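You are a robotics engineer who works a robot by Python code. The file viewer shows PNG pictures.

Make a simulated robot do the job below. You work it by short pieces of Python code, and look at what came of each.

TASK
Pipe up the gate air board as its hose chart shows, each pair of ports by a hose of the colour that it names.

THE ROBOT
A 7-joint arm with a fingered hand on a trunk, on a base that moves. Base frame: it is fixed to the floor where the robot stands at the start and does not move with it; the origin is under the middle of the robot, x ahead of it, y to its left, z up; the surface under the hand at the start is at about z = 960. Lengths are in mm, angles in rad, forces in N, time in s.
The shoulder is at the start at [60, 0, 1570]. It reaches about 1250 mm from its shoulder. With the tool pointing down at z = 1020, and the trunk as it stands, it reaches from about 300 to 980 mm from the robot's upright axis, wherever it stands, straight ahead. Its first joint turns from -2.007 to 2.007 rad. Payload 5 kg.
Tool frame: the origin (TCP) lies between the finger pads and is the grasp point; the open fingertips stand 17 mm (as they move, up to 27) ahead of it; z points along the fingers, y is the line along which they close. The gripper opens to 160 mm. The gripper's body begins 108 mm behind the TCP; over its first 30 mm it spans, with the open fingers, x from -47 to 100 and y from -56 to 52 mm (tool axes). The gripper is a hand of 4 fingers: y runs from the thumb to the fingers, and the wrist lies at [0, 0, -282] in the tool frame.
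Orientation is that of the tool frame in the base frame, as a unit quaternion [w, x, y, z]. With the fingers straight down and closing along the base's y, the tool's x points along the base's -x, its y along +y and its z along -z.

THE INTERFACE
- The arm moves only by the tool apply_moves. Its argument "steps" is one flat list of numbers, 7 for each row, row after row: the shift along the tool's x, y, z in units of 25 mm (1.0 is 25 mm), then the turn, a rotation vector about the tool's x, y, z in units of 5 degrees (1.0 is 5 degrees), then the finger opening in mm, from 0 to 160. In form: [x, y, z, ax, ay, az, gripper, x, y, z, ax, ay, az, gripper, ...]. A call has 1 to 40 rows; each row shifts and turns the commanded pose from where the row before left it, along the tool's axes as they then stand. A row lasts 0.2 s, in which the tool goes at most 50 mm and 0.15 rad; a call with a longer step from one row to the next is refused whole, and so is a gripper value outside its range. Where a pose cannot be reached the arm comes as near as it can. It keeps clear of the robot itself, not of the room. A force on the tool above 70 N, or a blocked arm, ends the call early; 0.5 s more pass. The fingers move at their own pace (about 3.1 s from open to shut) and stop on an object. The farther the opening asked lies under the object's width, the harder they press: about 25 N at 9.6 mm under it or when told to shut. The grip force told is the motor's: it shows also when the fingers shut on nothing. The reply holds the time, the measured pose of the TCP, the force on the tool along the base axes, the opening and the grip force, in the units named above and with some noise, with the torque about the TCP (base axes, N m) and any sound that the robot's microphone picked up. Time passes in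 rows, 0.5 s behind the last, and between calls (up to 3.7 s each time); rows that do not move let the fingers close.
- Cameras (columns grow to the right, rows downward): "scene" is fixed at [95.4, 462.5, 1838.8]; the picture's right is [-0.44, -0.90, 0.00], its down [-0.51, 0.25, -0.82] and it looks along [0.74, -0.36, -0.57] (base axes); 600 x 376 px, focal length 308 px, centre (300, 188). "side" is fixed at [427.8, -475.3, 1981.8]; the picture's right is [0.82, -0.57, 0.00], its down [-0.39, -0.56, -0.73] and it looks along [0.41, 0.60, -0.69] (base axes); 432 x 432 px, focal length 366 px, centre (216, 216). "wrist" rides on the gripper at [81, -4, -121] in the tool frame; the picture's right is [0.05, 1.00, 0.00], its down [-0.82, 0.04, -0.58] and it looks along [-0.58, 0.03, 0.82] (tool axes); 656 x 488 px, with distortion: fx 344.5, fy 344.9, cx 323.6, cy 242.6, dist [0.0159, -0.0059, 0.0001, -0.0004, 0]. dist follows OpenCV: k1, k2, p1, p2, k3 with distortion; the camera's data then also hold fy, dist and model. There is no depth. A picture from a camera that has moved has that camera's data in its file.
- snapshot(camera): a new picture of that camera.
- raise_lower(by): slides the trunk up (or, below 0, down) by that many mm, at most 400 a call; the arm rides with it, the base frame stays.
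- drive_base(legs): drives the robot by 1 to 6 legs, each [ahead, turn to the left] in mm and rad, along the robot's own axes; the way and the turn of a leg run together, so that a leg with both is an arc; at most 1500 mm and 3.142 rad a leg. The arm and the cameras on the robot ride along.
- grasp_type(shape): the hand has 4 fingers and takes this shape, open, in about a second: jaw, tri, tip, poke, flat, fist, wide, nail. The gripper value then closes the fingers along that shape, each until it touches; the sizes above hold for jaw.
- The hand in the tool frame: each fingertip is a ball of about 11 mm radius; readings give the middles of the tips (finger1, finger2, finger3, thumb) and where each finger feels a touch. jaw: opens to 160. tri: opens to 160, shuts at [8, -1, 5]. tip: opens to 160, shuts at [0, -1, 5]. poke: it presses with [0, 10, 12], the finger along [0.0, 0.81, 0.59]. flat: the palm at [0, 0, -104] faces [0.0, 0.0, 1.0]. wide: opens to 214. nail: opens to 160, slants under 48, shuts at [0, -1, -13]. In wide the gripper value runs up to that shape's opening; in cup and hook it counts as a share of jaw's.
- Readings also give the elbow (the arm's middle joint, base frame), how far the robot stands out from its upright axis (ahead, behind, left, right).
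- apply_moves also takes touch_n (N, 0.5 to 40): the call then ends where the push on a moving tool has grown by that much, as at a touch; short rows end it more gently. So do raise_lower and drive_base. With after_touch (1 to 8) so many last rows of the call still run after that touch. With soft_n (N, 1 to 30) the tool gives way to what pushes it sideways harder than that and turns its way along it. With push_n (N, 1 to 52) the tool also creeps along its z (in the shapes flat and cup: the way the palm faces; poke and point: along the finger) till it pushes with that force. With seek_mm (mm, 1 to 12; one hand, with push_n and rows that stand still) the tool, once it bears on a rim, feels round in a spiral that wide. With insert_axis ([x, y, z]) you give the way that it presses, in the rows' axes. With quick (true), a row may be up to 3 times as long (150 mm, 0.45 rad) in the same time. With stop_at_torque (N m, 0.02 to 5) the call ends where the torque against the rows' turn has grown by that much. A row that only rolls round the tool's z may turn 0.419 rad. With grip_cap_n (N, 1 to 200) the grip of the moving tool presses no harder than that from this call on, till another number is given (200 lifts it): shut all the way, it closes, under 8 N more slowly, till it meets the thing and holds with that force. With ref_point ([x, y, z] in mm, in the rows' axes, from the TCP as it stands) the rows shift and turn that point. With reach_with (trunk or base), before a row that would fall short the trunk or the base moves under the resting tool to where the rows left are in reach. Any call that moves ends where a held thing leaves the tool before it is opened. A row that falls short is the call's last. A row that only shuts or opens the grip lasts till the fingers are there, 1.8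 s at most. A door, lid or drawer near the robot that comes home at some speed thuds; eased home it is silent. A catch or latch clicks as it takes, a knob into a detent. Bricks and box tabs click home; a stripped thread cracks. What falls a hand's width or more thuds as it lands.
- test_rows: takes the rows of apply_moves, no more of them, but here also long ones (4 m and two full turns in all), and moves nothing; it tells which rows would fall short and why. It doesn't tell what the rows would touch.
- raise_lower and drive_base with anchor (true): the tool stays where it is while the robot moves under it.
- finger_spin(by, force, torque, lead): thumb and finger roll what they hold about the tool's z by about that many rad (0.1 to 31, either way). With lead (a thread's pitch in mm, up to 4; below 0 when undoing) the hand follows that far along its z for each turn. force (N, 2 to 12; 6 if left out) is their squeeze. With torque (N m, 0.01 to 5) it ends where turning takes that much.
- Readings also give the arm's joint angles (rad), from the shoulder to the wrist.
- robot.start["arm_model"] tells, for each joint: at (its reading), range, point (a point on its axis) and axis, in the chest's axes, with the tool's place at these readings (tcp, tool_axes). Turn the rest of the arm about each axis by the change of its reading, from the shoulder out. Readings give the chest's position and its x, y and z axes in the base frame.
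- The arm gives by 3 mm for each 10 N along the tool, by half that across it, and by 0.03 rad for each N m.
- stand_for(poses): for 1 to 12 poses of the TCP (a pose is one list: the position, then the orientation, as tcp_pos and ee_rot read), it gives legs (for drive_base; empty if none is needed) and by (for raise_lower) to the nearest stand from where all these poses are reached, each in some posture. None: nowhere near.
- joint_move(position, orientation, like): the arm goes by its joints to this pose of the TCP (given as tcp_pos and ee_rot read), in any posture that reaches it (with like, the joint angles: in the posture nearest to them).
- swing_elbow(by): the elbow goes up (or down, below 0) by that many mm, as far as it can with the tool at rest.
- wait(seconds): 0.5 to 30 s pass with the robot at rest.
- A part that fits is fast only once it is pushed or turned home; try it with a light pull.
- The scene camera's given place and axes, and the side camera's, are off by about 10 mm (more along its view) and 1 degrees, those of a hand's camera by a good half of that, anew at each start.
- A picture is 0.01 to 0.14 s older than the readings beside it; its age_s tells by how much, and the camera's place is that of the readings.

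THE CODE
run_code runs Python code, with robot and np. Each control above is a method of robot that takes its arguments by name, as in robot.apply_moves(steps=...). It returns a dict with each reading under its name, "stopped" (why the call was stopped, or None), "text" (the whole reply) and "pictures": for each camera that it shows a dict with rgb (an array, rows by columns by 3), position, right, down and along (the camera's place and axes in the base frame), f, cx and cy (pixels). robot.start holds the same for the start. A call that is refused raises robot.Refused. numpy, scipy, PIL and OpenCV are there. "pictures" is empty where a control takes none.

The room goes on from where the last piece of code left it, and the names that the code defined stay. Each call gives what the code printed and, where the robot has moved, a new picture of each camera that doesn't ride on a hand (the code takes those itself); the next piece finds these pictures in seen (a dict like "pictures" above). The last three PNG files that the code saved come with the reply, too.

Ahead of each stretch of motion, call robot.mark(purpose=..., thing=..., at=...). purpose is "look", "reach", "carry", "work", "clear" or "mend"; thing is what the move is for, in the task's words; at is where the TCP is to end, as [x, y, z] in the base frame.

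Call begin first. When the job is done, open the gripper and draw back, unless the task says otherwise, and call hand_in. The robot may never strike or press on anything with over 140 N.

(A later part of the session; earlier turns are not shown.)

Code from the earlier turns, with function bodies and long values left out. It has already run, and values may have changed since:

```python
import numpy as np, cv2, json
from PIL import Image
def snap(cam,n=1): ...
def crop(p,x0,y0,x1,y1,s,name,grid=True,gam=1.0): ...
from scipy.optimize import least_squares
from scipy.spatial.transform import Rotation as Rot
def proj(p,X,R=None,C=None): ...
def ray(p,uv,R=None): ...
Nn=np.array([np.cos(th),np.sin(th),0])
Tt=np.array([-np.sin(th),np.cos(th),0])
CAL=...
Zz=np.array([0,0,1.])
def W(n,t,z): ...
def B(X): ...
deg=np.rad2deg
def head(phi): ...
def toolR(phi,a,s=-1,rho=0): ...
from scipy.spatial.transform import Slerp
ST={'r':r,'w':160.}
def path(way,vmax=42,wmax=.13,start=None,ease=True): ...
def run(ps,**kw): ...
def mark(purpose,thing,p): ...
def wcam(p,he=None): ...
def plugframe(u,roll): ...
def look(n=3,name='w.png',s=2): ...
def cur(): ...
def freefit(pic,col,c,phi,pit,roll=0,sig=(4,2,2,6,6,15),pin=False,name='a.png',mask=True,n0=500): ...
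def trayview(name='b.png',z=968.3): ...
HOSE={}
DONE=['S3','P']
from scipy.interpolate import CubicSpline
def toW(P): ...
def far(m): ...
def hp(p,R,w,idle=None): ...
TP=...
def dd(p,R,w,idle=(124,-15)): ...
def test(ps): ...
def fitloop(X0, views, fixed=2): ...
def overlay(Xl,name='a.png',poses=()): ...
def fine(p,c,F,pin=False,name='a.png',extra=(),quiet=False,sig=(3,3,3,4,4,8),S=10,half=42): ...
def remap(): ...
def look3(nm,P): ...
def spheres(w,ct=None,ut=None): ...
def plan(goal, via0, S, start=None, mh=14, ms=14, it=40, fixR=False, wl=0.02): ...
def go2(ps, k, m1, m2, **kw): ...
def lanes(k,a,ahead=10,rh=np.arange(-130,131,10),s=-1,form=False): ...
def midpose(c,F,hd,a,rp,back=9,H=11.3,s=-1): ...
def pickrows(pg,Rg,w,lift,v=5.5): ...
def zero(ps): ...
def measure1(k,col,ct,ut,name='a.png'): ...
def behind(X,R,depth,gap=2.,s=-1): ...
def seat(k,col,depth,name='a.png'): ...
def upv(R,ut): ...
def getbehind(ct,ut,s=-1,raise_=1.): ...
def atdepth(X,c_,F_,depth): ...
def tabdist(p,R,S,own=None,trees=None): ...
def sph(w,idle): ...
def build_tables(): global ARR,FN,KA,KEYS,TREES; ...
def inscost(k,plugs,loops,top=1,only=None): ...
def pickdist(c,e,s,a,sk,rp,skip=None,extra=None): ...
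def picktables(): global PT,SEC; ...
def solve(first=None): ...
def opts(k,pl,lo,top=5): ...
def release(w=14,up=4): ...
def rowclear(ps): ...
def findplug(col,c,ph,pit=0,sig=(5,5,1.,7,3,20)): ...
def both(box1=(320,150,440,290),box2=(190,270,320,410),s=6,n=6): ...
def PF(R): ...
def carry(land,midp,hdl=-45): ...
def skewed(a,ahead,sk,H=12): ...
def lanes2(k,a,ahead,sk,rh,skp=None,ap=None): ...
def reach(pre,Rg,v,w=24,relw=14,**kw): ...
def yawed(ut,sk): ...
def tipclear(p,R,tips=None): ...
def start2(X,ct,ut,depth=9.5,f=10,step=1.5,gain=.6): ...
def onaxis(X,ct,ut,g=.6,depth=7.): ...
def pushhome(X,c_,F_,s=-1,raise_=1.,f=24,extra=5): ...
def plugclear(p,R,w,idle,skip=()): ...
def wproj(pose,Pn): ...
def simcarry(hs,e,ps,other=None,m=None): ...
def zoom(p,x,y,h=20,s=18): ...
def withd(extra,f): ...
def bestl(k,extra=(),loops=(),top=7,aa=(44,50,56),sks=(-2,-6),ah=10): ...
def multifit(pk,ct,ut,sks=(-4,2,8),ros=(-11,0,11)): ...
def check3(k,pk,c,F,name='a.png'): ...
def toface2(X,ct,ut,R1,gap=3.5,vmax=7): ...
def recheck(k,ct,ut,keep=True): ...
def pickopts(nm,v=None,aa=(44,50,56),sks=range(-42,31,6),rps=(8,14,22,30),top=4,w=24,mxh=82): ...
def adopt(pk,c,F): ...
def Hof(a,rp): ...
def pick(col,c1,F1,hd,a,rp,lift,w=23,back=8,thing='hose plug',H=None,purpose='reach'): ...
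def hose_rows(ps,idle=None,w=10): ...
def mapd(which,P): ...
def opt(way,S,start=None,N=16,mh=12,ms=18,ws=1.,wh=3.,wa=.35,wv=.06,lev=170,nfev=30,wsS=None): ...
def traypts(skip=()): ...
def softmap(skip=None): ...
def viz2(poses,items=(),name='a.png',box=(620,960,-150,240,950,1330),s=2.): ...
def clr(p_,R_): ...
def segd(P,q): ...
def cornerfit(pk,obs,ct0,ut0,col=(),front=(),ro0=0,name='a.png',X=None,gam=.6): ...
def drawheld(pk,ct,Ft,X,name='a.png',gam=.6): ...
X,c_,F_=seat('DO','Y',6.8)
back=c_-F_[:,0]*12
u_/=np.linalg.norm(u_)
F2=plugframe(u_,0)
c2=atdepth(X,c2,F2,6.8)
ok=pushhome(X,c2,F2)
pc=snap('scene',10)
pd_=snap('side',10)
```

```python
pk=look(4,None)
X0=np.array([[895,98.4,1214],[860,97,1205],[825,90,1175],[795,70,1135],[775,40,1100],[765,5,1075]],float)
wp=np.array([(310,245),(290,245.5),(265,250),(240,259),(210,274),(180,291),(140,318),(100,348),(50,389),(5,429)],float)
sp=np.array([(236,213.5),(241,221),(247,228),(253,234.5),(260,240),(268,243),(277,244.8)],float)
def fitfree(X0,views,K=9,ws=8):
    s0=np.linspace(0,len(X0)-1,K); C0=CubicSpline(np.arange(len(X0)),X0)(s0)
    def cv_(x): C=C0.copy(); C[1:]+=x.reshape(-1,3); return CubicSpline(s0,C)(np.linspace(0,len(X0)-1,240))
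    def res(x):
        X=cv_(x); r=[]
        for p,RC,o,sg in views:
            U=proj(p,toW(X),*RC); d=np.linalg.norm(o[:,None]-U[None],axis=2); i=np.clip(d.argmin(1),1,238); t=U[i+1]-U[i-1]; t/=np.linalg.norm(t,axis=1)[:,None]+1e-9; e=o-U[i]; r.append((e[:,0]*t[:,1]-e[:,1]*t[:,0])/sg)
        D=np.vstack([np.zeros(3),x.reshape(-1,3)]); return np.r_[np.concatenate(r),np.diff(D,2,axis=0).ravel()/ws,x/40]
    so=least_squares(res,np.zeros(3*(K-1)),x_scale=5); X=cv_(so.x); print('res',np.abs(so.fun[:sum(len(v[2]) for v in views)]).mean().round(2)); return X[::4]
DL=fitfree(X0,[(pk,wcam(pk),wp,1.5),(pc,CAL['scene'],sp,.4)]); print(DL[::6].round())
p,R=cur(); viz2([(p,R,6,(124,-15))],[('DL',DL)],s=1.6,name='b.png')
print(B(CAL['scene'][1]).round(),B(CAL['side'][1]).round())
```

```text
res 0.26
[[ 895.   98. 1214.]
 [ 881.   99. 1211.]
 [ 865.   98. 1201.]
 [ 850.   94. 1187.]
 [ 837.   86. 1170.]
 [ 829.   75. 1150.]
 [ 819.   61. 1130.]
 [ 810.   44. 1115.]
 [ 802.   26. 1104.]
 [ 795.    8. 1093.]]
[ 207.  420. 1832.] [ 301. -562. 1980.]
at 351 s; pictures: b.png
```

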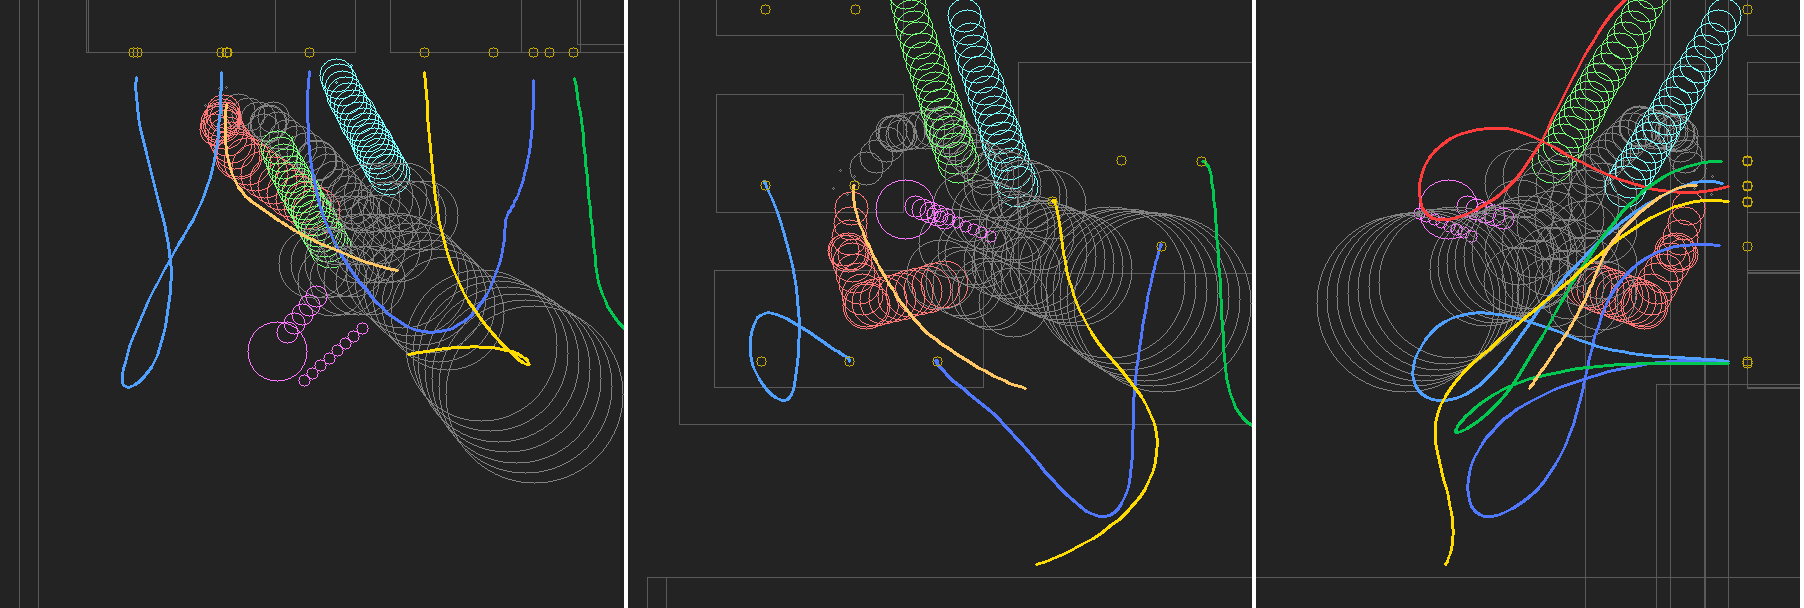

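```python
HOSE['DL']=np.vstack([DL,np.linspace(DL[-1],[775,-30,1060],8)[1:]]); 
TP['Y1b']=(805,146,55); TP['Y2a']=(770,182,105)
remap()
p,R=cur()
r1=(p-Nn*4,R,12); r2=(p-Nn*13-Tt*9,R,15); r3=(p-Nn*28-Tt*28+Zz*12,R,18)
Rm=toolR(35,45,-1,30); goal=(W(700,85,1190),Rm)
S=spheres(20)
way=opt([(p-Nn*70-Tt*45+Zz*45,R),(W(750,65,1250),Slerp([0,1],Rot.from_matrix([R,Rm]))(.5).as_matrix()),goal],S,start=r3[:2],ms=22,N=12,ws=1.5)
wS=ST['w']; ST['w']=15
ps=[r1,r2]+path([r3]+[(p_,R_,20) for p_,R_ in way],start=r2[:2],vmax=36); ST['w']=wS
test(ps); hose_rows(ps,(124,-15),18)
```

```text
opt 2476 -> 736 it 17
22 rows [(-6, 'body', 'XL', 2), (-5, 'th', 'DL', 2), (-1, 'f2', 'plugDO', 0), (25, 'nails', 'DOWN', 0), (32, 'f3', 'MAIN', 1), (55, 'th', 'plugX', 8)] 
  every row is in reach
fingertips at the last pose, as now bent (base frame): [[558.0, 300.0, 1241.0], [652.0, 248.0, 1205.0], [600.0, 317.0, 1280.0], [670.0, 230.0, 1192.0]]
[ 895.  104. 1217.] hd 47 pit -16 {'SD': (14, 'th'), 'XL': (-2, 'wrist'), 'DL': (-2, 'th')} (1, 'f2', 'plugDO')
[ 886.   95. 1217.] hd 47 pit -16 {'SD': (19, 'th'), 'XL': (-5, 'body'), 'DL': (-4, 'th')} (4, 'nails', 'plugDO')
[ 877.   84. 1223.] hd 47 pit -16 {'XL': (-6, 'body'), 'DL': (-5, 'th')} (12, 'nails', 'plugDO')
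[ 869.   73. 1230.] hd 46 pit -14 {'XL': (-5, 'body'), 'DL': (0, 'th')} (25, 'nails', 'plugDO')
[ 866.   68. 1233.] hd 43 pit -10 {'XL': (5, 'body'), 'DL': (11, 'th')} (33, 'nails', 'plugDO')
[ 863.   62. 1235.] hd 41 pit -7 {'XL': (18, 'body'), 'DL': (23, 'th')} (40, 'nails', 'plugDO')
[ 860.   57. 1238.] hd 38 pit -4 {} (46, 'nails', 'plugDO')
[ 857.   51. 1240.] hd 35 pit -1 {} (52, 'nails', 'plugDO')
[ 851.   45. 1244.] hd 32 pit 2 {'XL': (20, 'th')} (55, 'th', 'plugX')
[ 844.   40. 1249.] hd 29 pit 5 {'XL': (22, 'th')} (59, 'th', 'plugX')
[ 836.   34. 1255.] hd 26 pit 8 {} (66, 'th', 'plugX')
[ 825.   30. 1260.] hd 23 pit 11 {} (77, 'th', 'plugX')
[ 814.   26. 1265.] hd 21 pit 14 {} (90, 'th', 'plugX')
[ 801.   24. 1268.] hd 19 pit 18 {} (99, 'f2', 'tray')
[ 786.   26. 1268.] hd 20 pit 21 {} (99, 'f2', 'tray')
[ 770.   32. 1262.] hd 22 pit 25 {} (99, 'f2', 'tray')
[ 756.   41. 1251.] hd 28 pit 29 {} (99, 'f2', 'tray')
[ 742.   51. 1238.] hd 35 pit 32 {} (99, 'f2', 'tray')
[ 729.   62. 1223.] hd 42 pit 35 {} (99, 'f2', 'tray')
[ 716.   73. 1208.] hd 51 pit 36 {} (99, 'f2', 'tray')
[ 705.   81. 1196.] hd 58 pit 37 {} (99, 'f2', 'tray')
[ 700.   85. 1190.] hd 62 pit 38 {} (99, 'f2', 'tray')
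at 351 s; pictures: scene, side
```

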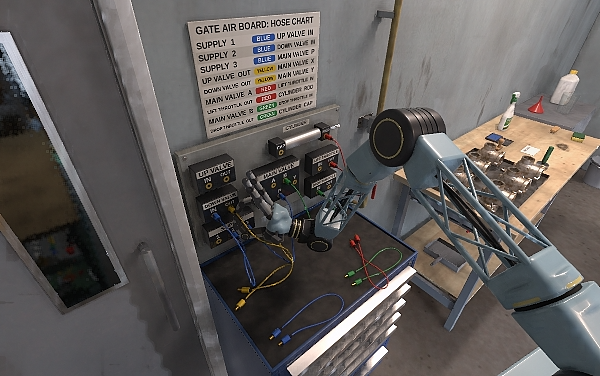

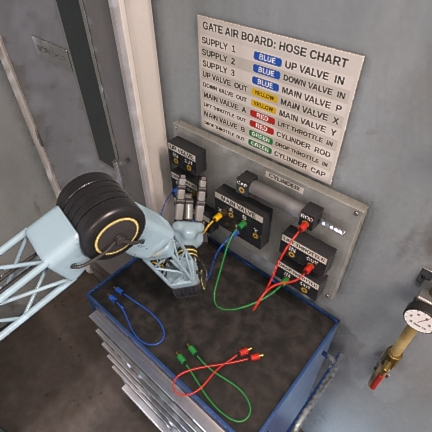

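```python
Rm=toolR(14,52,-1,14); goal=(W(712,35,1185),Rm)
way=opt([(p-Nn*55-Tt*55+Zz*35,R),(W(780,30,1250),Slerp([0,1],Rot.from_matrix([R,Rm]))(.55).as_matrix()),goal],S,start=r3[:2],ms=20,N=10,ws=1.3)
wS=ST['w']; ST['w']=15
ps=[r1,r2]+path([r3]+[(p_,R_,20) for p_,R_ in way],start=r2[:2],vmax=38,wmax=.14); ST['w']=wS
ok=test(ps); hose_rows(ps,(124,-15),18)
if ok and min(min(dd(x[0],x[1],18)[1])[0] for x in ps[4:])>5:
    mark('clear','yellow hose at DOWN VALVE OUT',goal[0]); r=run(ps)
    pk=look(6,'w.png'); pc=snap('scene',10); pd_=snap('side',10)
    Image.fromarray(np.hstack([crop(pc,205,185,335,315,7,None,gam=.8),crop(pd_,125,190,255,320,7,None,gam=.8)])).save('a.png')
```

```text
opt 1375 -> 552 it 12
20 rows [(-6, 'body', 'XL', 2), (-5, 'th', 'DL', 2), (-1, 'f2', 'plugDO', 0), (25, 'nails', 'DOWN', 0), (32, 'f3', 'MAIN', 1), (58, 'th', 'plugX', 7)] 
  every row is in reach
fingertips at the last pose, as now bent (base frame): [[602.0, 296.0, 1207.0], [675.0, 210.0, 1198.0], [646.0, 311.0, 1245.0], [688.0, 184.0, 1193.0]]
[ 895.  104. 1217.] hd 47 pit -16 {'SD': (14, 'th'), 'XL': (-2, 'wrist'), 'DL': (-2, 'th')} (1, 'f2', 'plugDO')
[ 886.   95. 1217.] hd 47 pit -16 {'SD': (19, 'th'), 'XL': (-5, 'body'), 'DL': (-4, 'th')} (4, 'nails', 'plugDO')
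[ 877.   84. 1223.] hd 47 pit -16 {'XL': (-6, 'body'), 'DL': (-5, 'th')} (12, 'nails', 'plugDO')
[ 869.   73. 1229.] hd 46 pit -13 {'XL': (-5, 'body'), 'DL': (0, 'th')} (26, 'nails', 'plugDO')
[ 866.   67. 1230.] hd 43 pit -9 {'XL': (5, 'body'), 'DL': (11, 'th')} (33, 'nails', 'plugDO')
[ 863.   61. 1231.] hd 40 pit -6 {'XL': (18, 'body'), 'DL': (22, 'th')} (41, 'nails', 'plugDO')
[ 859.   55. 1232.] hd 37 pit -2 {} (47, 'nails', 'plugDO')
[ 855.   49. 1233.] hd 34 pit 1 {} (55, 'nails', 'plugDO')
[ 847.   43. 1235.] hd 31 pit 5 {'XL': (19, 'th')} (59, 'th', 'plugX')
[ 839.   37. 1238.] hd 28 pit 8 {'XL': (21, 'th')} (65, 'th', 'plugX')
[ 829.   31. 1240.] hd 25 pit 12 {} (73, 'th', 'plugX')
[ 818.   26. 1242.] hd 22 pit 16 {} (82, 'nails', 'plugX')
[ 805.   22. 1242.] hd 20 pit 20 {} (93, 'nails', 'plugX')
[ 791.   20. 1240.] hd 19 pit 24 {} (99, 'f2', 'tray')
[ 776.   20. 1235.] hd 18 pit 29 {} (99, 'f2', 'tray')
[ 761.   22. 1226.] hd 20 pit 34 {} (99, 'f2', 'tray')
[ 746.   25. 1215.] hd 22 pit 39 {} (99, 'f2', 'tray')
[ 731.   29. 1202.] hd 26 pit 44 {} (99, 'f2', 'tray')
[ 718.   33. 1191.] hd 29 pit 48 {} (99, 'f2', 'tray')
[ 712.   35. 1185.] hd 31 pit 50 {} (99, 'f2', 'tray')
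at 351 s; pictures: scene, side
```

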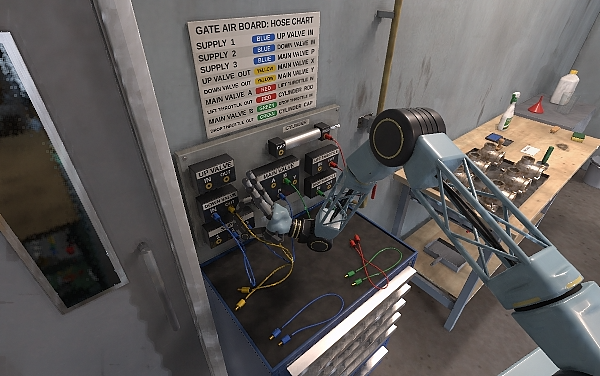

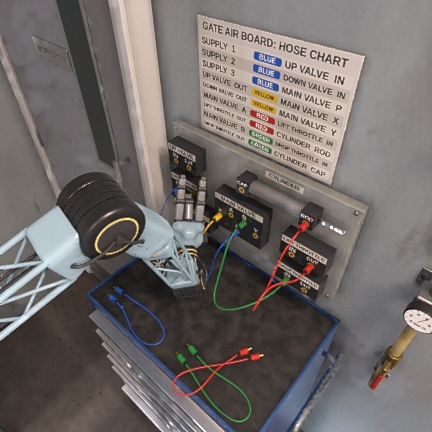

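```python
mark('clear','yellow hose at DOWN VALVE OUT',goal[0]); r=run(ps)
pk=look(6,'w.png'); pc=snap('scene',10); pd_=snap('side',10)
Image.fromarray(np.hstack([crop(pc,205,185,335,315,7,None,gam=.8),crop(pd_,125,190,255,320,7,None,gam=.8)])).save('a.png')
```

```text
t 355.5 stop None ntz [ 715.5   33.3 1185.2] F [-0.   0.4  0.8] M [-0.05, 0.02, 0.01] w 19.7 gf 0.1 q [-0.309, 0.478, -0.185, 2.225, -1.232, -0.496, -0.459]
    fingertips: [[30.4, 123.2, -13.4], [0.2, 20.6, -12.1], [-29.8, 124.9, -15.2], [-0.5, -22.6, -14.1]] | joints allow a turn about the tool's z of: [6.283, -2.618]
at 355 s; pictures: scene, side, w.png, a.png
```

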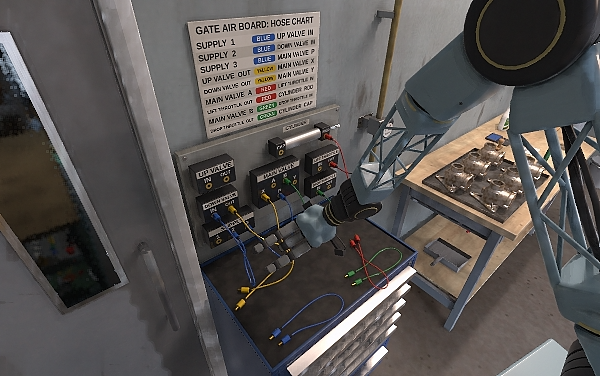

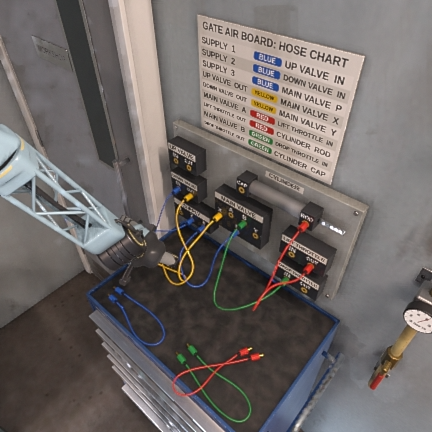

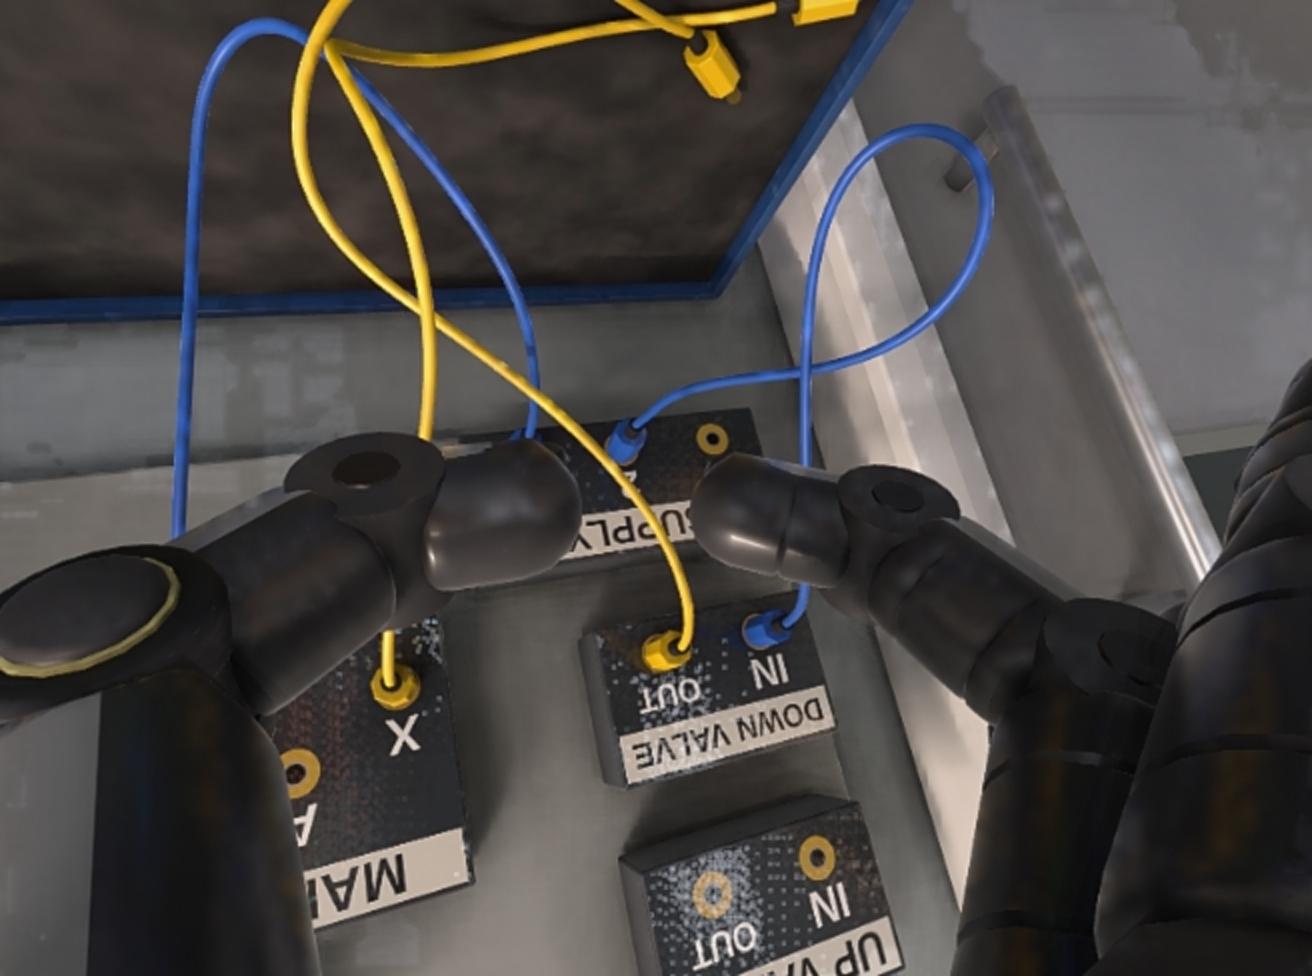

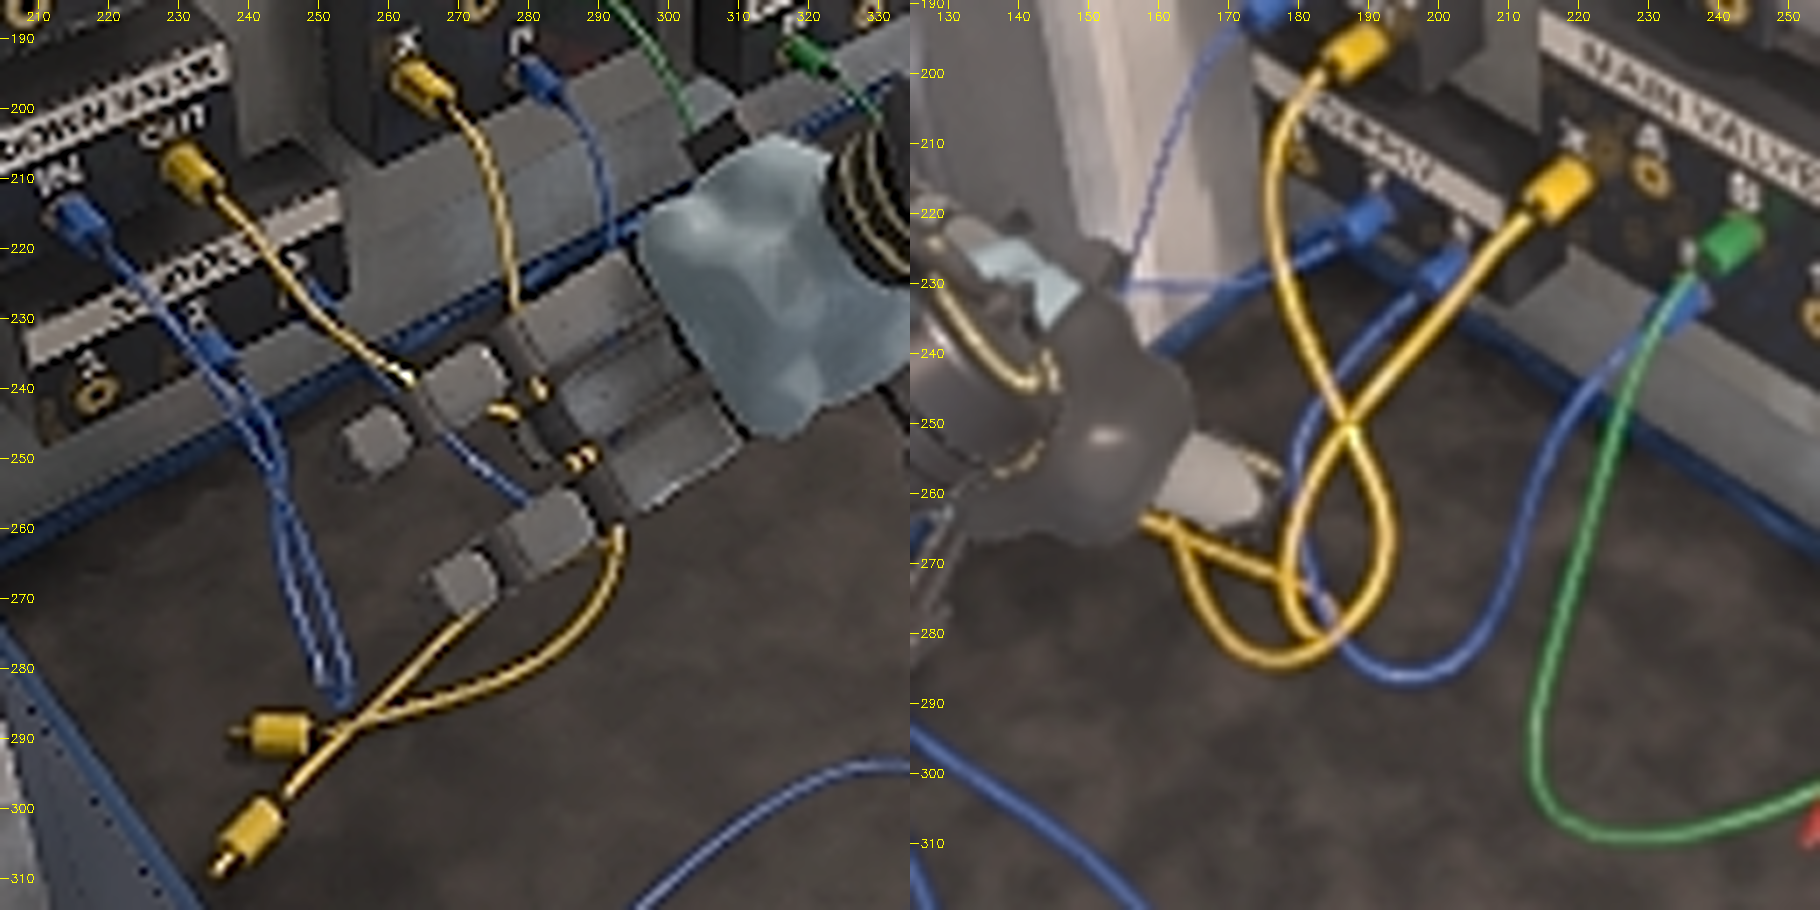

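```python
pk=look(12,None)
Image.fromarray(np.vstack([crop(pk,280,0,440,60,10,None,gam=1.3),crop(pk,120,0,280,60,10,None,gam=1.3)])).save('a.png')
crop(pk,130,0,360,350,3.2,'b.png')
```

```text
at 355 s; pictures: a.png, b.png
```

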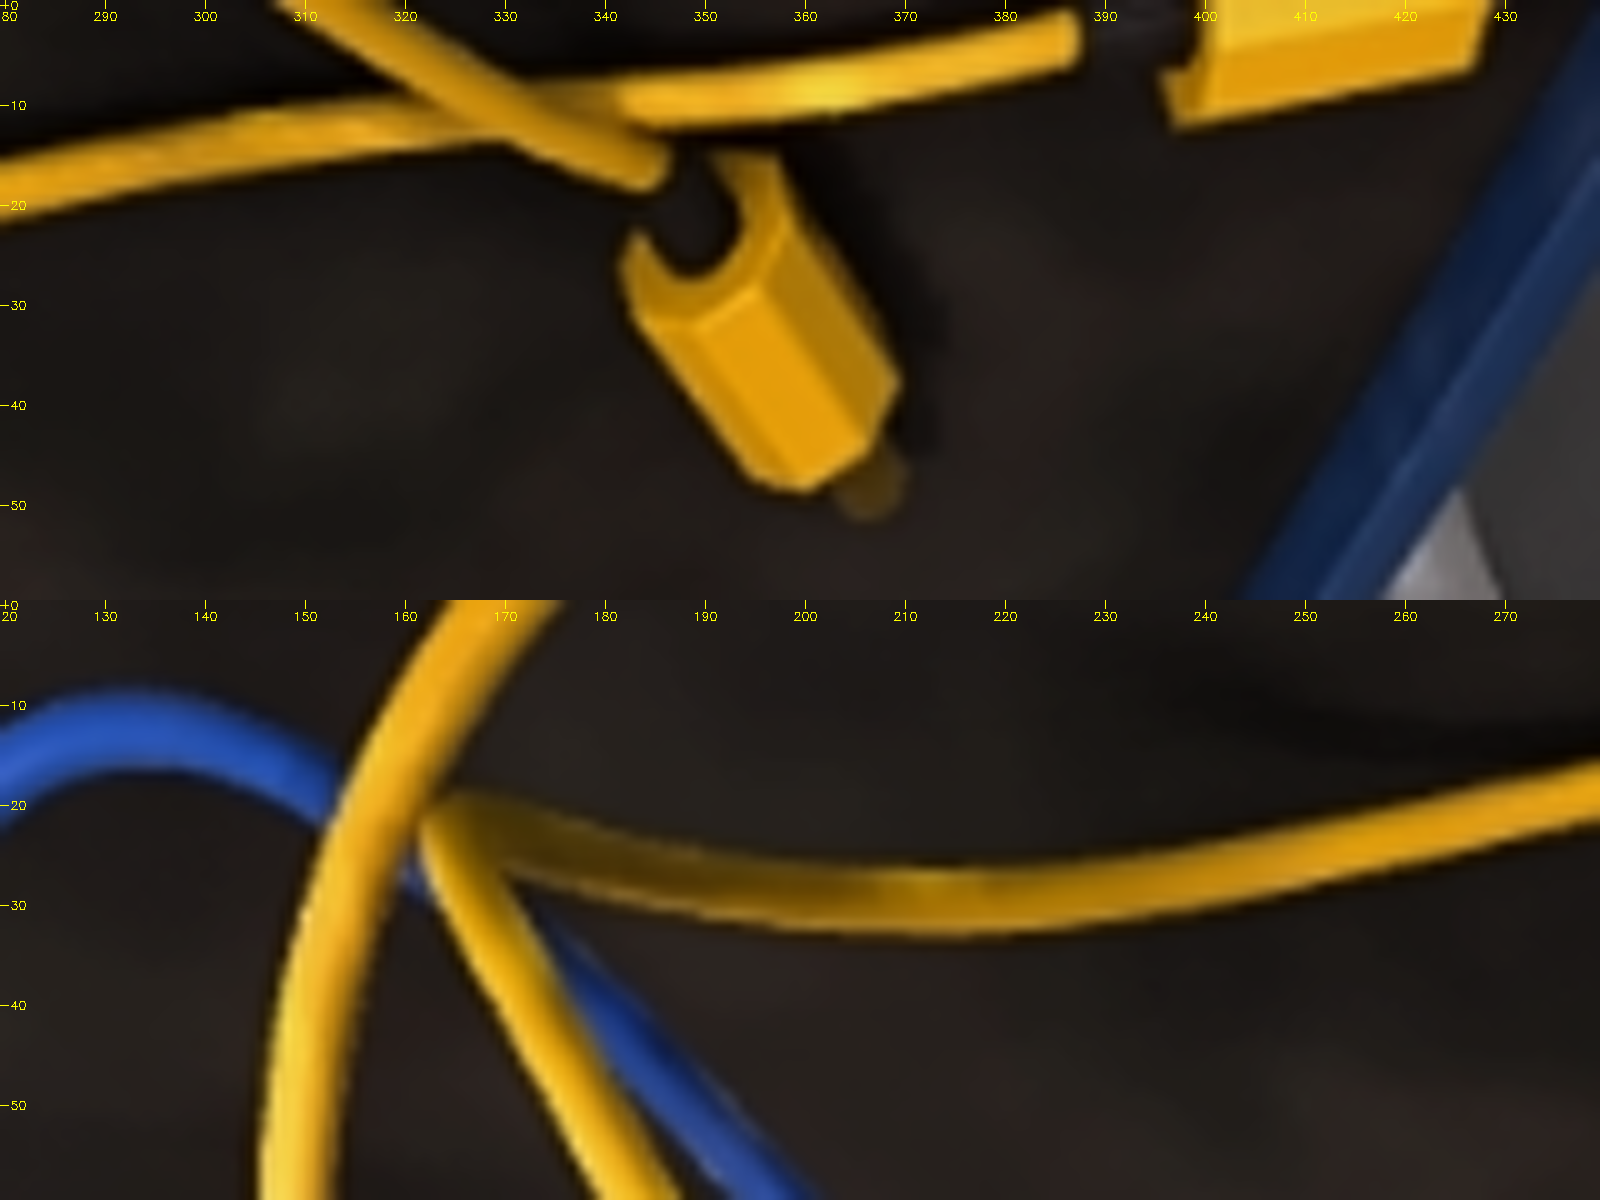

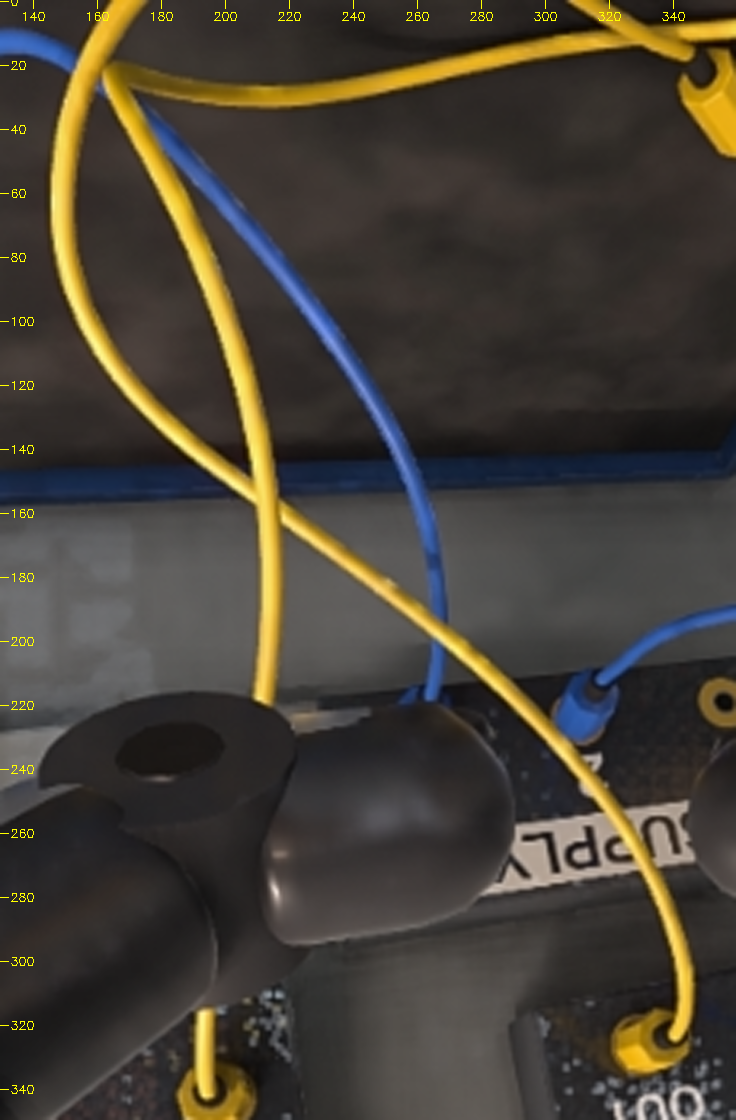

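```python
def cp(pts,x0,y0,s,off=0): return np.array([((X-off)/s+x0-.5,Y/s+y0-.5) for X,Y in pts])
def onz(pic,RC,uv,z=968.2):
    d=ray(pic,uv,RC[0]); return B(RC[1]+d*(z-RC[1][2])/d[2])
for nm_,(a_,b_) in dict(Y1b=((245,289),(238,289)),Y2a=((240.3,303),(235.5,308))).items():
    A_=onz(pc,CAL['scene'],a_); B_=onz(pc,CAL['scene'],b_); print(nm_,A_.round(),deg(np.arctan2(*(B_-A_)[1::-1])).round())
c1,F1=freefit(pk,'Y',W(803,146,968.2),55,0,sig=(6,6,1.,7,3,20),name=None); c1,F1=fine(pk,c1,F1,name='c.png')
wD=np.array([(341,322),(343,305),(334,277),(315,245),(290,220),(250,183),(213,157),(180,133),(158,104),(149,65),(153,33),(160,15),(170,0),(312,0),(330,11),(344,16)],float)
sD=cp([(1300,105),(1275,160),(1275,230),(1300,320),(1350,430),(1383,510),(1385,570),(1350,625),(1280,660),(1225,635),(1190,570),(1180,530)],125,190,7,910)
cD=cp([(225,200),(270,260),(330,330),(410,378),(505,412),(585,455),(618,530),(605,600),(550,660),(470,695),(400,712),(330,730)],205,185,7)
wX=np.array([(194,316),(213,215),(214,180),(212,150),(203,108),(188,65),(173,35),(165,23),(180,26),(210,29.5),(250,25),(290,16),(330,10),(385,4)],float)
sX=cp([(1520,225),(1450,310),(1390,380),(1350,430),(1305,500),(1288,570),(1295,615),(1320,638),(1290,580),(1230,553),(1150,520)],125,190,7,910)
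cX=cp([(450,108),(485,160),(503,230),(516,305),(540,388),(578,462),(470,615),(420,662),(370,712),(330,750),(290,793)],205,185,7)
e1=B(c1-F1[:,0]*20)
D0=np.array([[895,98.4,1214],[850,92,1185],[820,55,1130],[795,0,1090],[765,-30,1050],[745,-5,1005],[750,60,980],e1],float)
X0=np.array([[895,-25.5,1204],[850,-22,1180],[815,-12,1130],[785,-8,1080],[765,-15,1030],[780,10,985],[790,80,966],[775,162,968]],float)
DLg=fitloop(D0,[(pk,wcam(pk),wD),(pd_,CAL['side'],sD),(pc,CAL['scene'],cD)]); XLg=fitloop(X0,[(pk,wcam(pk),wX),(pd_,CAL['side'],sX),(pc,CAL['scene'],cX)])
print(DLg[::6].round()); print(XLg[::6].round()); overlay([DLg,XLg])
```

```text
Y1b [807. 144. 968.] 51.0
Y2a [771. 184. 968.] 106.0
plug [804.  143.7 968.2] phi,pitch,roll [49.8  4.1  4.8] score 0.65 n 113 med 0.39 sd [0.4 0.5 0.6 0.4 0.6 0.7]
fine plug [804.  143.  970.5] phi,pitch,roll [50.2  9.4 -1.5] n 107 med 0.21 sd [0.8 0.9 1.1 0.3 0.6 0.6]
rms px 0.5 length 463.0
rms px 0.4 length 454.0
[[ 895.   98. 1214.]
 [ 868.   95. 1204.]
 [ 849.   87. 1180.]
 [ 836.   70. 1152.]
 [ 827.   47. 1124.]
 [ 821.   23. 1099.]
 [ 812.   -4. 1078.]
 [ 797.  -24. 1058.]
 [ 775.  -26. 1038.]
 [ 756.  -13. 1022.]
 [ 745.   12. 1001.]
 [ 751.   45.  984.]
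 [ 769.   82.  979.]
 [ 788.  119.  971.]]
[[ 895.  -26. 1204.]
 [ 869.  -24. 1194.]
 [ 846.  -18. 1174.]
 [ 825.   -9. 1150.]
 [ 803.    1. 1126.]
 [ 776.    2. 1099.]
 [ 757.   -3. 1069.]
 [ 753.  -11. 1041.]
 [ 767.  -11. 1020.]
 [ 787.   14. 1001.]
 [ 795.   51.  981.]
 [ 792.   95.  970.]
 [ 782.  137.  971.]
 [ 776.  161.  970.]]
at 355 s; pictures: c.png, a.png
```

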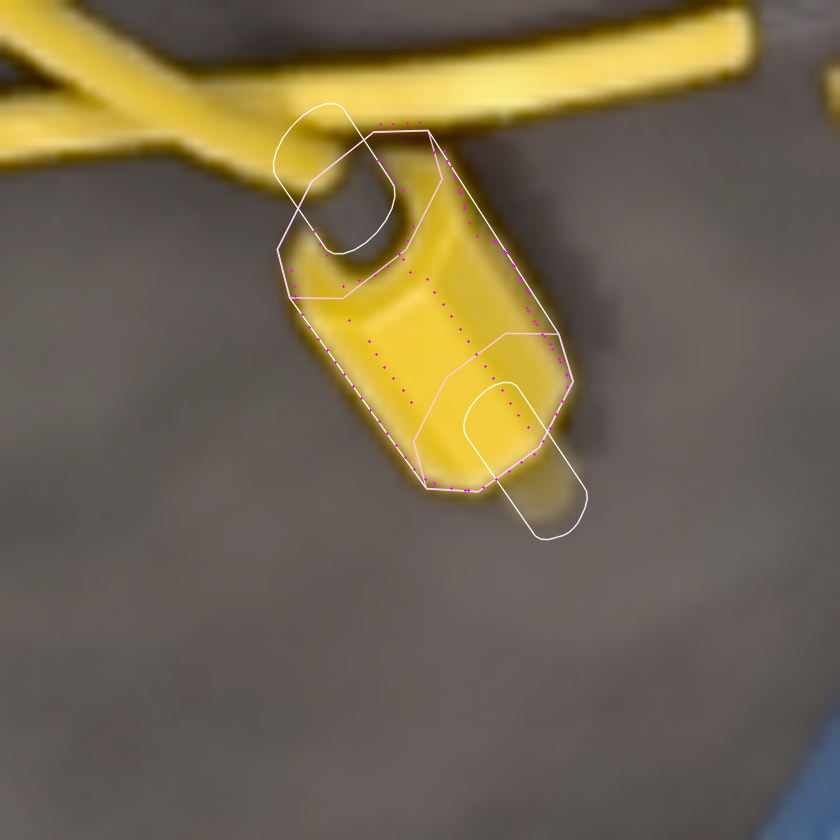

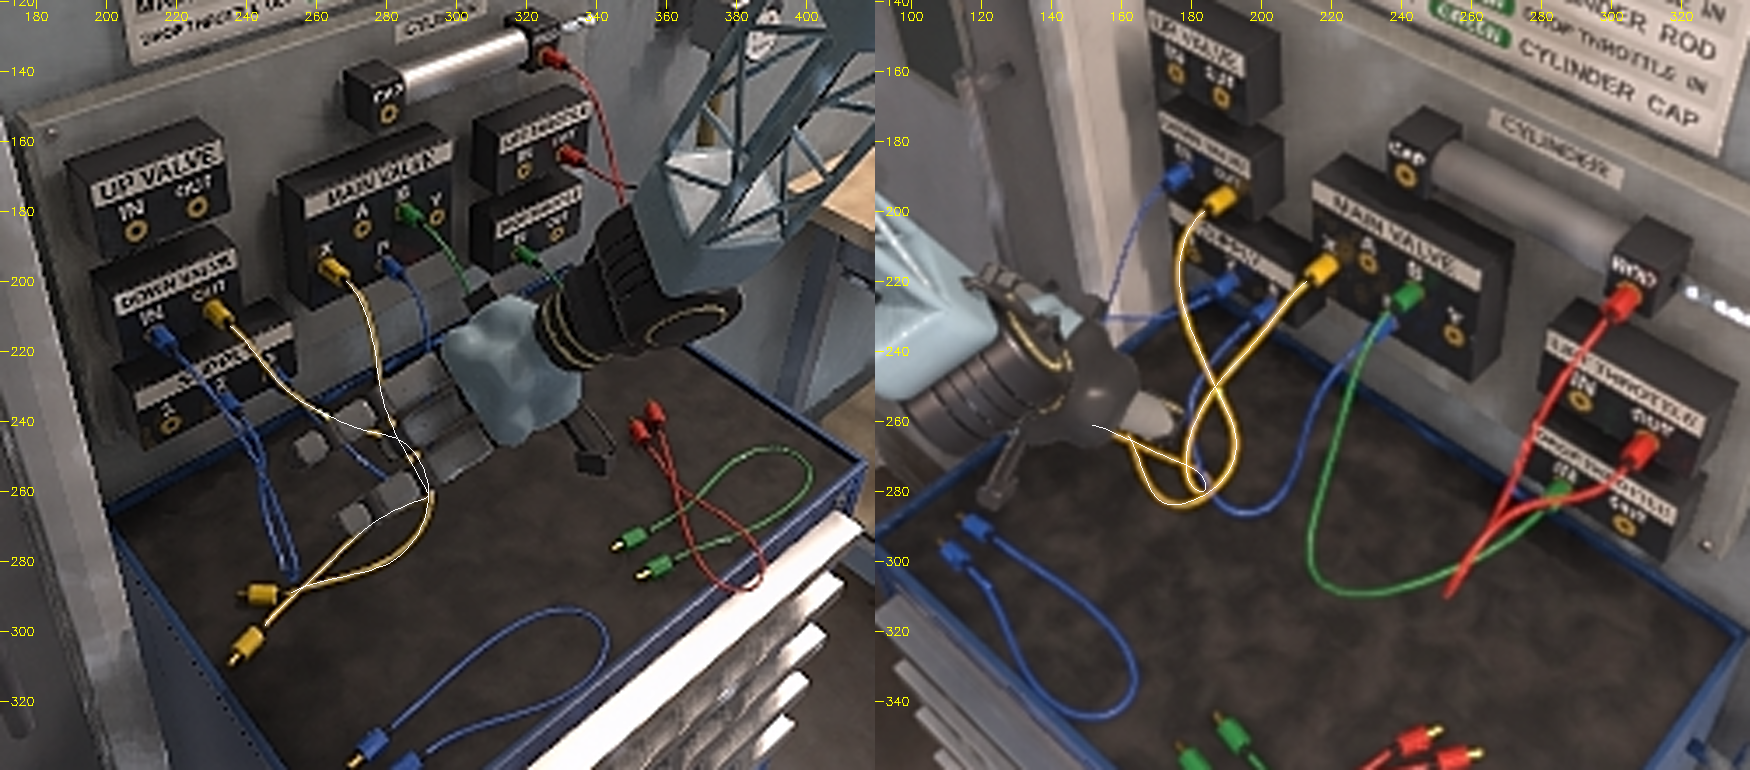

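```python
HOSE['DL']=DLg[DLg[:,2]>990]; HOSE['XL']=XLg[XLg[:,2]>990]; TP['Y1b']=(806,145,51); TP['Y2a']=(771,184,106); remap()
n,t,ph=TP['Y1b']; c=W(n,t,968.2)
def hoseall(p_,R_,w,idle=(124,-15),lim=25):
    P,r,nm=hp(p_,R_,w,idle); o={k:(lambda d:(round(float(d.min())),str(nm[d.argmin()])))((np.linalg.norm(P[:,None]-L[None],axis=2)-r[:,None]).min(1)-2) for k,L in HOSE.items()}
    return {k:v for k,v in o.items() if v[0]<lim}
for a in (44,50,56):
  for hd in (38,45,52,60,66):
   for rp in (8,16):
    pg,Rg=midpose(c,plugframe(head(ph),0),hd,a,rp,back=8,H=Hof(a,rp)); h,s=dd(pg,Rg,24); h2=dd(pg,Rg,10,(104,1))[0]
    print(a,hd,rp,h,h2[0],hoseall(pg,Rg,24),plugclear(pg,Rg,24,(124,-15),['Y1b'])[0])
for a in (46,50,54):
  for sk in (-3,2): lanes2('Y',a,9,sk,range(85,126,5))
```

```text
44 38 8 [(-5, 'f1', 'rimL'), (4, 'f1', 'tray')] (-13, 'f1', 'rimL') {'SP': (18, 'body'), 'SD': (-1, 'f3'), 'XL': (21, 'th'), 'DL': (21, 'body')} (3, 'f2', 'Y2a')
44 38 16 [(12, 'f1', 'rimL'), (16, 'cam', 'tray')] (-4, 'f1', 'rimL') {'SP': (4, 'body'), 'SD': (2, 'f3'), 'XL': (15, 'th'), 'DL': (13, 'body')} (7, 'f2', 'Y2a')
44 45 8 [(-4, 'f1', 'rimL'), (4, 'f1', 'tray')] (-10, 'f1', 'tray') {'SP': (8, 'body'), 'SD': (2, 'f3'), 'XL': (14, 'body'), 'DL': (19, 'body')} (5, 'f2', 'Y2a')
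44 45 16 [(13, 'f1', 'rimL'), (16, 'cam', 'tray')] (-2, 'f1', 'rimL') {'SP': (-3, 'body'), 'SD': (4, 'f3'), 'XL': (3, 'wrist'), 'DL': (12, 'body')} (9, 'f2', 'Y2a')
44 52 8 [(4, 'f1', 'tray'), (8, 'f1', 'rimL')] (-10, 'f1', 'tray') {'SP': (1, 'body'), 'SD': (5, 'f3'), 'XL': (4, 'wrist'), 'DL': (12, 'cam')} (8, 'f2', 'Y2a')
44 52 16 [(16, 'cam', 'tray'), (19, 'f1', 'rimL')] (5, 'f1', 'tray') {'SP': (-7, 'body'), 'SD': (6, 'f3'), 'XL': (-12, 'wrist'), 'DL': (10, 'cam')} (11, 'f2', 'Y2a')
44 60 8 [(4, 'f1', 'tray'), (24, 'f1', 'rimL')] (-10, 'f1', 'tray') {'SP': (-5, 'wrist'), 'SD': (9, 'f3'), 'XL': (-12, 'wrist'), 'DL': (-4, 'cam')} (11, 'f2', 'Y2a')
44 60 16 [(16, 'cam', 'tray'), (31, 'f1', 'rimL')] (5, 'f1', 'tray') {'SP': (-20, 'wrist'), 'SD': (8, 'f3'), 'XL': (-29, 'wrist'), 'DL': (-4, 'cam')} (14, 'f2', 'Y2a')
44 66 8 [(4, 'f1', 'tray'), (37, 'f1', 'rimL')] (-10, 'f1', 'tray') {'SP': (-16, 'wrist'), 'SD': (11, 'f3'), 'XL': (-24, 'wrist'), 'DL': (-7, 'cam')} (14, 'f2', 'Y2a')
44 66 16 [(16, 'cam', 'tray'), (43, 'f1', 'rimL')] (5, 'f1', 'tray') {'SP': (-29, 'wrist'), 'SD': (9, 'f3'), 'XL': (-34, 'wrist'), 'DL': (-5, 'cam')} (16, 'f2', 'Y2a')
50 38 8 [(-2, 'f1', 'rimL'), (7, 'f1', 'tray')] (-11, 'f1', 'rimL') {'SP': (18, 'body'), 'SD': (-8, 'body'), 'XL': (23, 'body')} (4, 'f2', 'Y2a')
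50 38 16 [(16, 'f1', 'rimL'), (25, 'f1', 'tray')] (-2, 'f1', 'rimL') {'SP': (3, 'body'), 'SD': (0, 'f3'), 'XL': (16, 'body'), 'DL': (21, 'body')} (8, 'f2', 'Y2a')
50 45 8 [(0, 'f1', 'rimL'), (7, 'f1', 'tray')] (-7, 'f1', 'rimL') {'SP': (8, 'body'), 'SD': (-2, 'f3'), 'XL': (15, 'body'), 'DL': (23, 'body')} (6, 'f2', 'Y2a')
50 45 16 [(16, 'f1', 'rimL'), (25, 'f1', 'tray')] (1, 'f1', 'rimL') {'SP': (-3, 'body'), 'SD': (2, 'f3'), 'XL': (5, 'wrist'), 'DL': (13, 'body')} (9, 'f2', 'Y2a')
50 52 8 [(7, 'f1', 'tray'), (11, 'f1', 'rimL')] (-7, 'f1', 'tray') {'SP': (0, 'body'), 'SD': (0, 'f3'), 'XL': (10, 'wrist'), 'DL': (11, 'cam')} (8, 'f2', 'Y2a')
50 52 16 [(22, 'f1', 'rimL'), (25, 'f1', 'tray')] (7, 'f1', 'tray') {'SP': (-6, 'body'), 'SD': (4, 'f3'), 'XL': (-8, 'wrist'), 'DL': (7, 'cam')} (12, 'f2', 'Y2a')
50 60 8 [(7, 'f1', 'tray'), (27, 'f1', 'rimL')] (-7, 'f1', 'tray') {'SP': (-5, 'body'), 'SD': (4, 'f3'), 'XL': (-4, 'wrist'), 'DL': (-7, 'cam')} (12, 'f2', 'Y2a')
50 60 16 [(25, 'f1', 'tray'), (35, 'f1', 'rimL')] (7, 'f1', 'tray') {'SP': (-16, 'wrist'), 'SD': (5, 'f3'), 'XL': (-21, 'wrist'), 'DL': (-12, 'cam')} (15, 'f2', 'Y2a')
50 66 8 [(7, 'f1', 'tray'), (38, 'f3', 'rimL')] (-7, 'f1', 'tray') {'SP': (-9, 'wrist'), 'SD': (6, 'f3'), 'XL': (-13, 'wrist'), 'DL': (-19, 'cam')} (15, 'f2', 'Y2a')
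50 66 16 [(25, 'f1', 'tray'), (39, 'body', 'plugS3')] (7, 'f1', 'tray') {'SP': (-24, 'wrist'), 'SD': (6, 'f3'), 'XL': (-30, 'wrist'), 'DL': (-16, 'cam')} (16, 'f2', 'Y2a')
56 38 8 [(2, 'f1', 'rimL'), (11, 'f1', 'tray')] (-9, 'f1', 'rimL') {'SP': (18, 'body'), 'SD': (-16, 'body'), 'XL': (24, 'body')} (5, 'f2', 'Y2a')
56 38 16 [(19, 'f1', 'rimL'), (28, 'f1', 'tray')] (1, 'f1', 'rimL') {'SP': (4, 'body'), 'SD': (-5, 'body'), 'XL': (16, 'body'), 'DL': (15, 'body')} (9, 'f2', 'Y2a')
56 45 8 [(4, 'f1', 'rimL'), (11, 'f1', 'tray')] (-5, 'f1', 'rimL') {'SP': (8, 'body'), 'SD': (-11, 'body'), 'XL': (18, 'body'), 'DL': (19, 'body')} (7, 'f2', 'Y2a')
56 45 16 [(20, 'f1', 'rimL'), (28, 'f1', 'tray')] (4, 'f1', 'rimL') {'SP': (-2, 'body'), 'SD': (0, 'body'), 'XL': (9, 'wrist'), 'DL': (10, 'body')} (10, 'f2', 'Y2a')
56 52 8 [(11, 'f1', 'tray'), (14, 'f1', 'rimL')] (-5, 'f1', 'tray') {'SP': (-2, 'body'), 'SD': (-6, 'body'), 'XL': (17, 'body'), 'DL': (14, 'body')} (9, 'f2', 'Y2a')
56 52 16 [(26, 'f1', 'rimL'), (28, 'f1', 'tray')] (10, 'f1', 'tray') {'SP': (-5, 'body'), 'SD': (3, 'f3'), 'XL': (-1, 'wrist'), 'DL': (9, 'body')} (12, 'f2', 'Y2a')
56 60 8 [(11, 'f1', 'tray'), (29, 'f1', 'rimL')] (-5, 'f1', 'tray') {'SP': (-7, 'body'), 'SD': (0, 'body'), 'XL': (5, 'cam'), 'DL': (1, 'cam')} (12, 'f2', 'Y2a')
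56 60 16 [(28, 'f1', 'tray'), (38, 'f1', 'rimL')] (10, 'f1', 'tray') {'SP': (-10, 'wrist'), 'SD': (4, 'f3'), 'XL': (-15, 'wrist'), 'DL': (-5, 'cam')} (15, 'f2', 'Y2a')
56 66 8 [(11, 'f1', 'tray'), (36, 'f3', 'rimL')] (-5, 'f1', 'tray') {'SP': (-6, 'body'), 'SD': (2, 'f3'), 'XL': (-6, 'cam'), 'DL': (-7, 'cam')} (15, 'f2', 'Y2a')
56 66 16 [(28, 'f1', 'tray'), (33, 'body', 'plugS3')] (10, 'f1', 'tray') {'SP': (-16, 'wrist'), 'SD': (5, 'f3'), 'XL': (-25, 'wrist'), 'DL': (-13, 'wrist')} (17, 'f2', 'Y2a')
Y a 46 ah 9 sk -3 None 85:1/10/20(f3-MAIN)[-36 wrist-LR] 90:0/10/21(f3-MAIN)[-35 wrist-LR] 95:-1/12/21(f3-MAIN)[-29 wrist-LR] 100:3/13/23(f3-MAIN)[-19 wrist-LR] 105:9/15/24[-11 wrist-LR] 110:16/18/26[-1 wrist-LR] 115:10/17/28[1 body-BT] 120:5/14/24[-3 body-BT] 125:1/11/21(f3-LIFT)[0 body-BT]
Y a 46 ah 9 sk 2 None 85:-3/1/11(f3-MAIN)[-36 wrist-LR] 90:-3/1/11(f3-MAIN)[-35 wrist-LR] 95:2/2/11(f3-CYL)[-30 wrist-LR] 100:9/7/13[-20 wrist-LR] 105:10/13/16[-12 wrist-LR] 110:4/9/20(f3-LIFT)[-2 wrist-LR] 115:0/6/16(f3-LIFT)[0 body-BT] 120:-4/2/13(f3-LIFT)[-1 body-BT] 125:-7/-3/9(f3-LIFT)[1 wrist-BT]
Y a 50 ah 9 sk -3 None 85:1/8/18(f3-MAIN)[-37 wrist-LR] 90:0/9/19(f3-MAIN)[-28 wrist-LR] 95:-2/11/20(f3-MAIN)[-20 wrist-LR] 100:1/11/21(f3-MAIN)[-11 wrist-LR] 105:8/13/22[-1 wrist-LR] 110:14/17/24[6 body-BT] 115:9/14/25[-2 body-BT] 120:5/12/22[-5 body-BT] 125:1/9/19(f3-LIFT)[-4 wrist-BT]
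Y a 50 ah 9 sk 2 None 85:-3/-1/9(f3-MAIN)[-37 wrist-LR] 90:-4/-1/9(f3-MAIN)[-29 wrist-LR] 95:-1/1/9(f3-MAIN)[-21 wrist-LR] 100:6/6/11[-12 wrist-LR] 105:9/11/15[-2 wrist-LR] 110:4/7/18(f3-LIFT)[4 body-BT] 115:-1/3/14(f3-LIFT)[-3 body-BT] 120:-4/0/10(f3-LIFT)[-4 body-BT] 125:-8/-4/7(f3-LIFT)[-4 wrist-BT]
Y a 54 ah 9 sk -3 None 85:0/7/17(f3-MAIN)[-27 wrist-LR] 90:-1/8/17(f3-MAIN)[-19 wrist-LR] 95:-2/10/18(f3-MAIN)[-11 wrist-LR] 100:0/10/19(f3-MAIN)[-2 wrist-LR] 105:6/11/20[7 wrist-LR] 110:12/15/22[3 body-BT] 115:8/12/22[-5 body-BT] 120:4/10/19(f3-LIFT)[-7 body-BT] 125:0/7/17(f3-LIFT)[-9 wrist-BT]
Y a 54 ah 9 sk 2 None 85:-3/-3/7(f3-CYL)[-28 wrist-LR] 90:-4/-3/7(f3-MAIN)[-20 wrist-LR] 95:-3/1/7(f3-MAIN)[-12 wrist-LR] 100:3/6/9(f3-MAIN)[-3 wrist-LR] 105:7/9/13[6 wrist-LR] 110:3/5/15(f3-LIFT)[2 body-BT] 115:-1/1/11(f3-LIFT)[-6 body-BT] 120:-5/-2/8(f3-LIFT)[-6 body-BT] 125:-8/-4/5(f3-LIFT)[-9 wrist-BT]
at 355 s; pictures: none, as the robot has not moved
```

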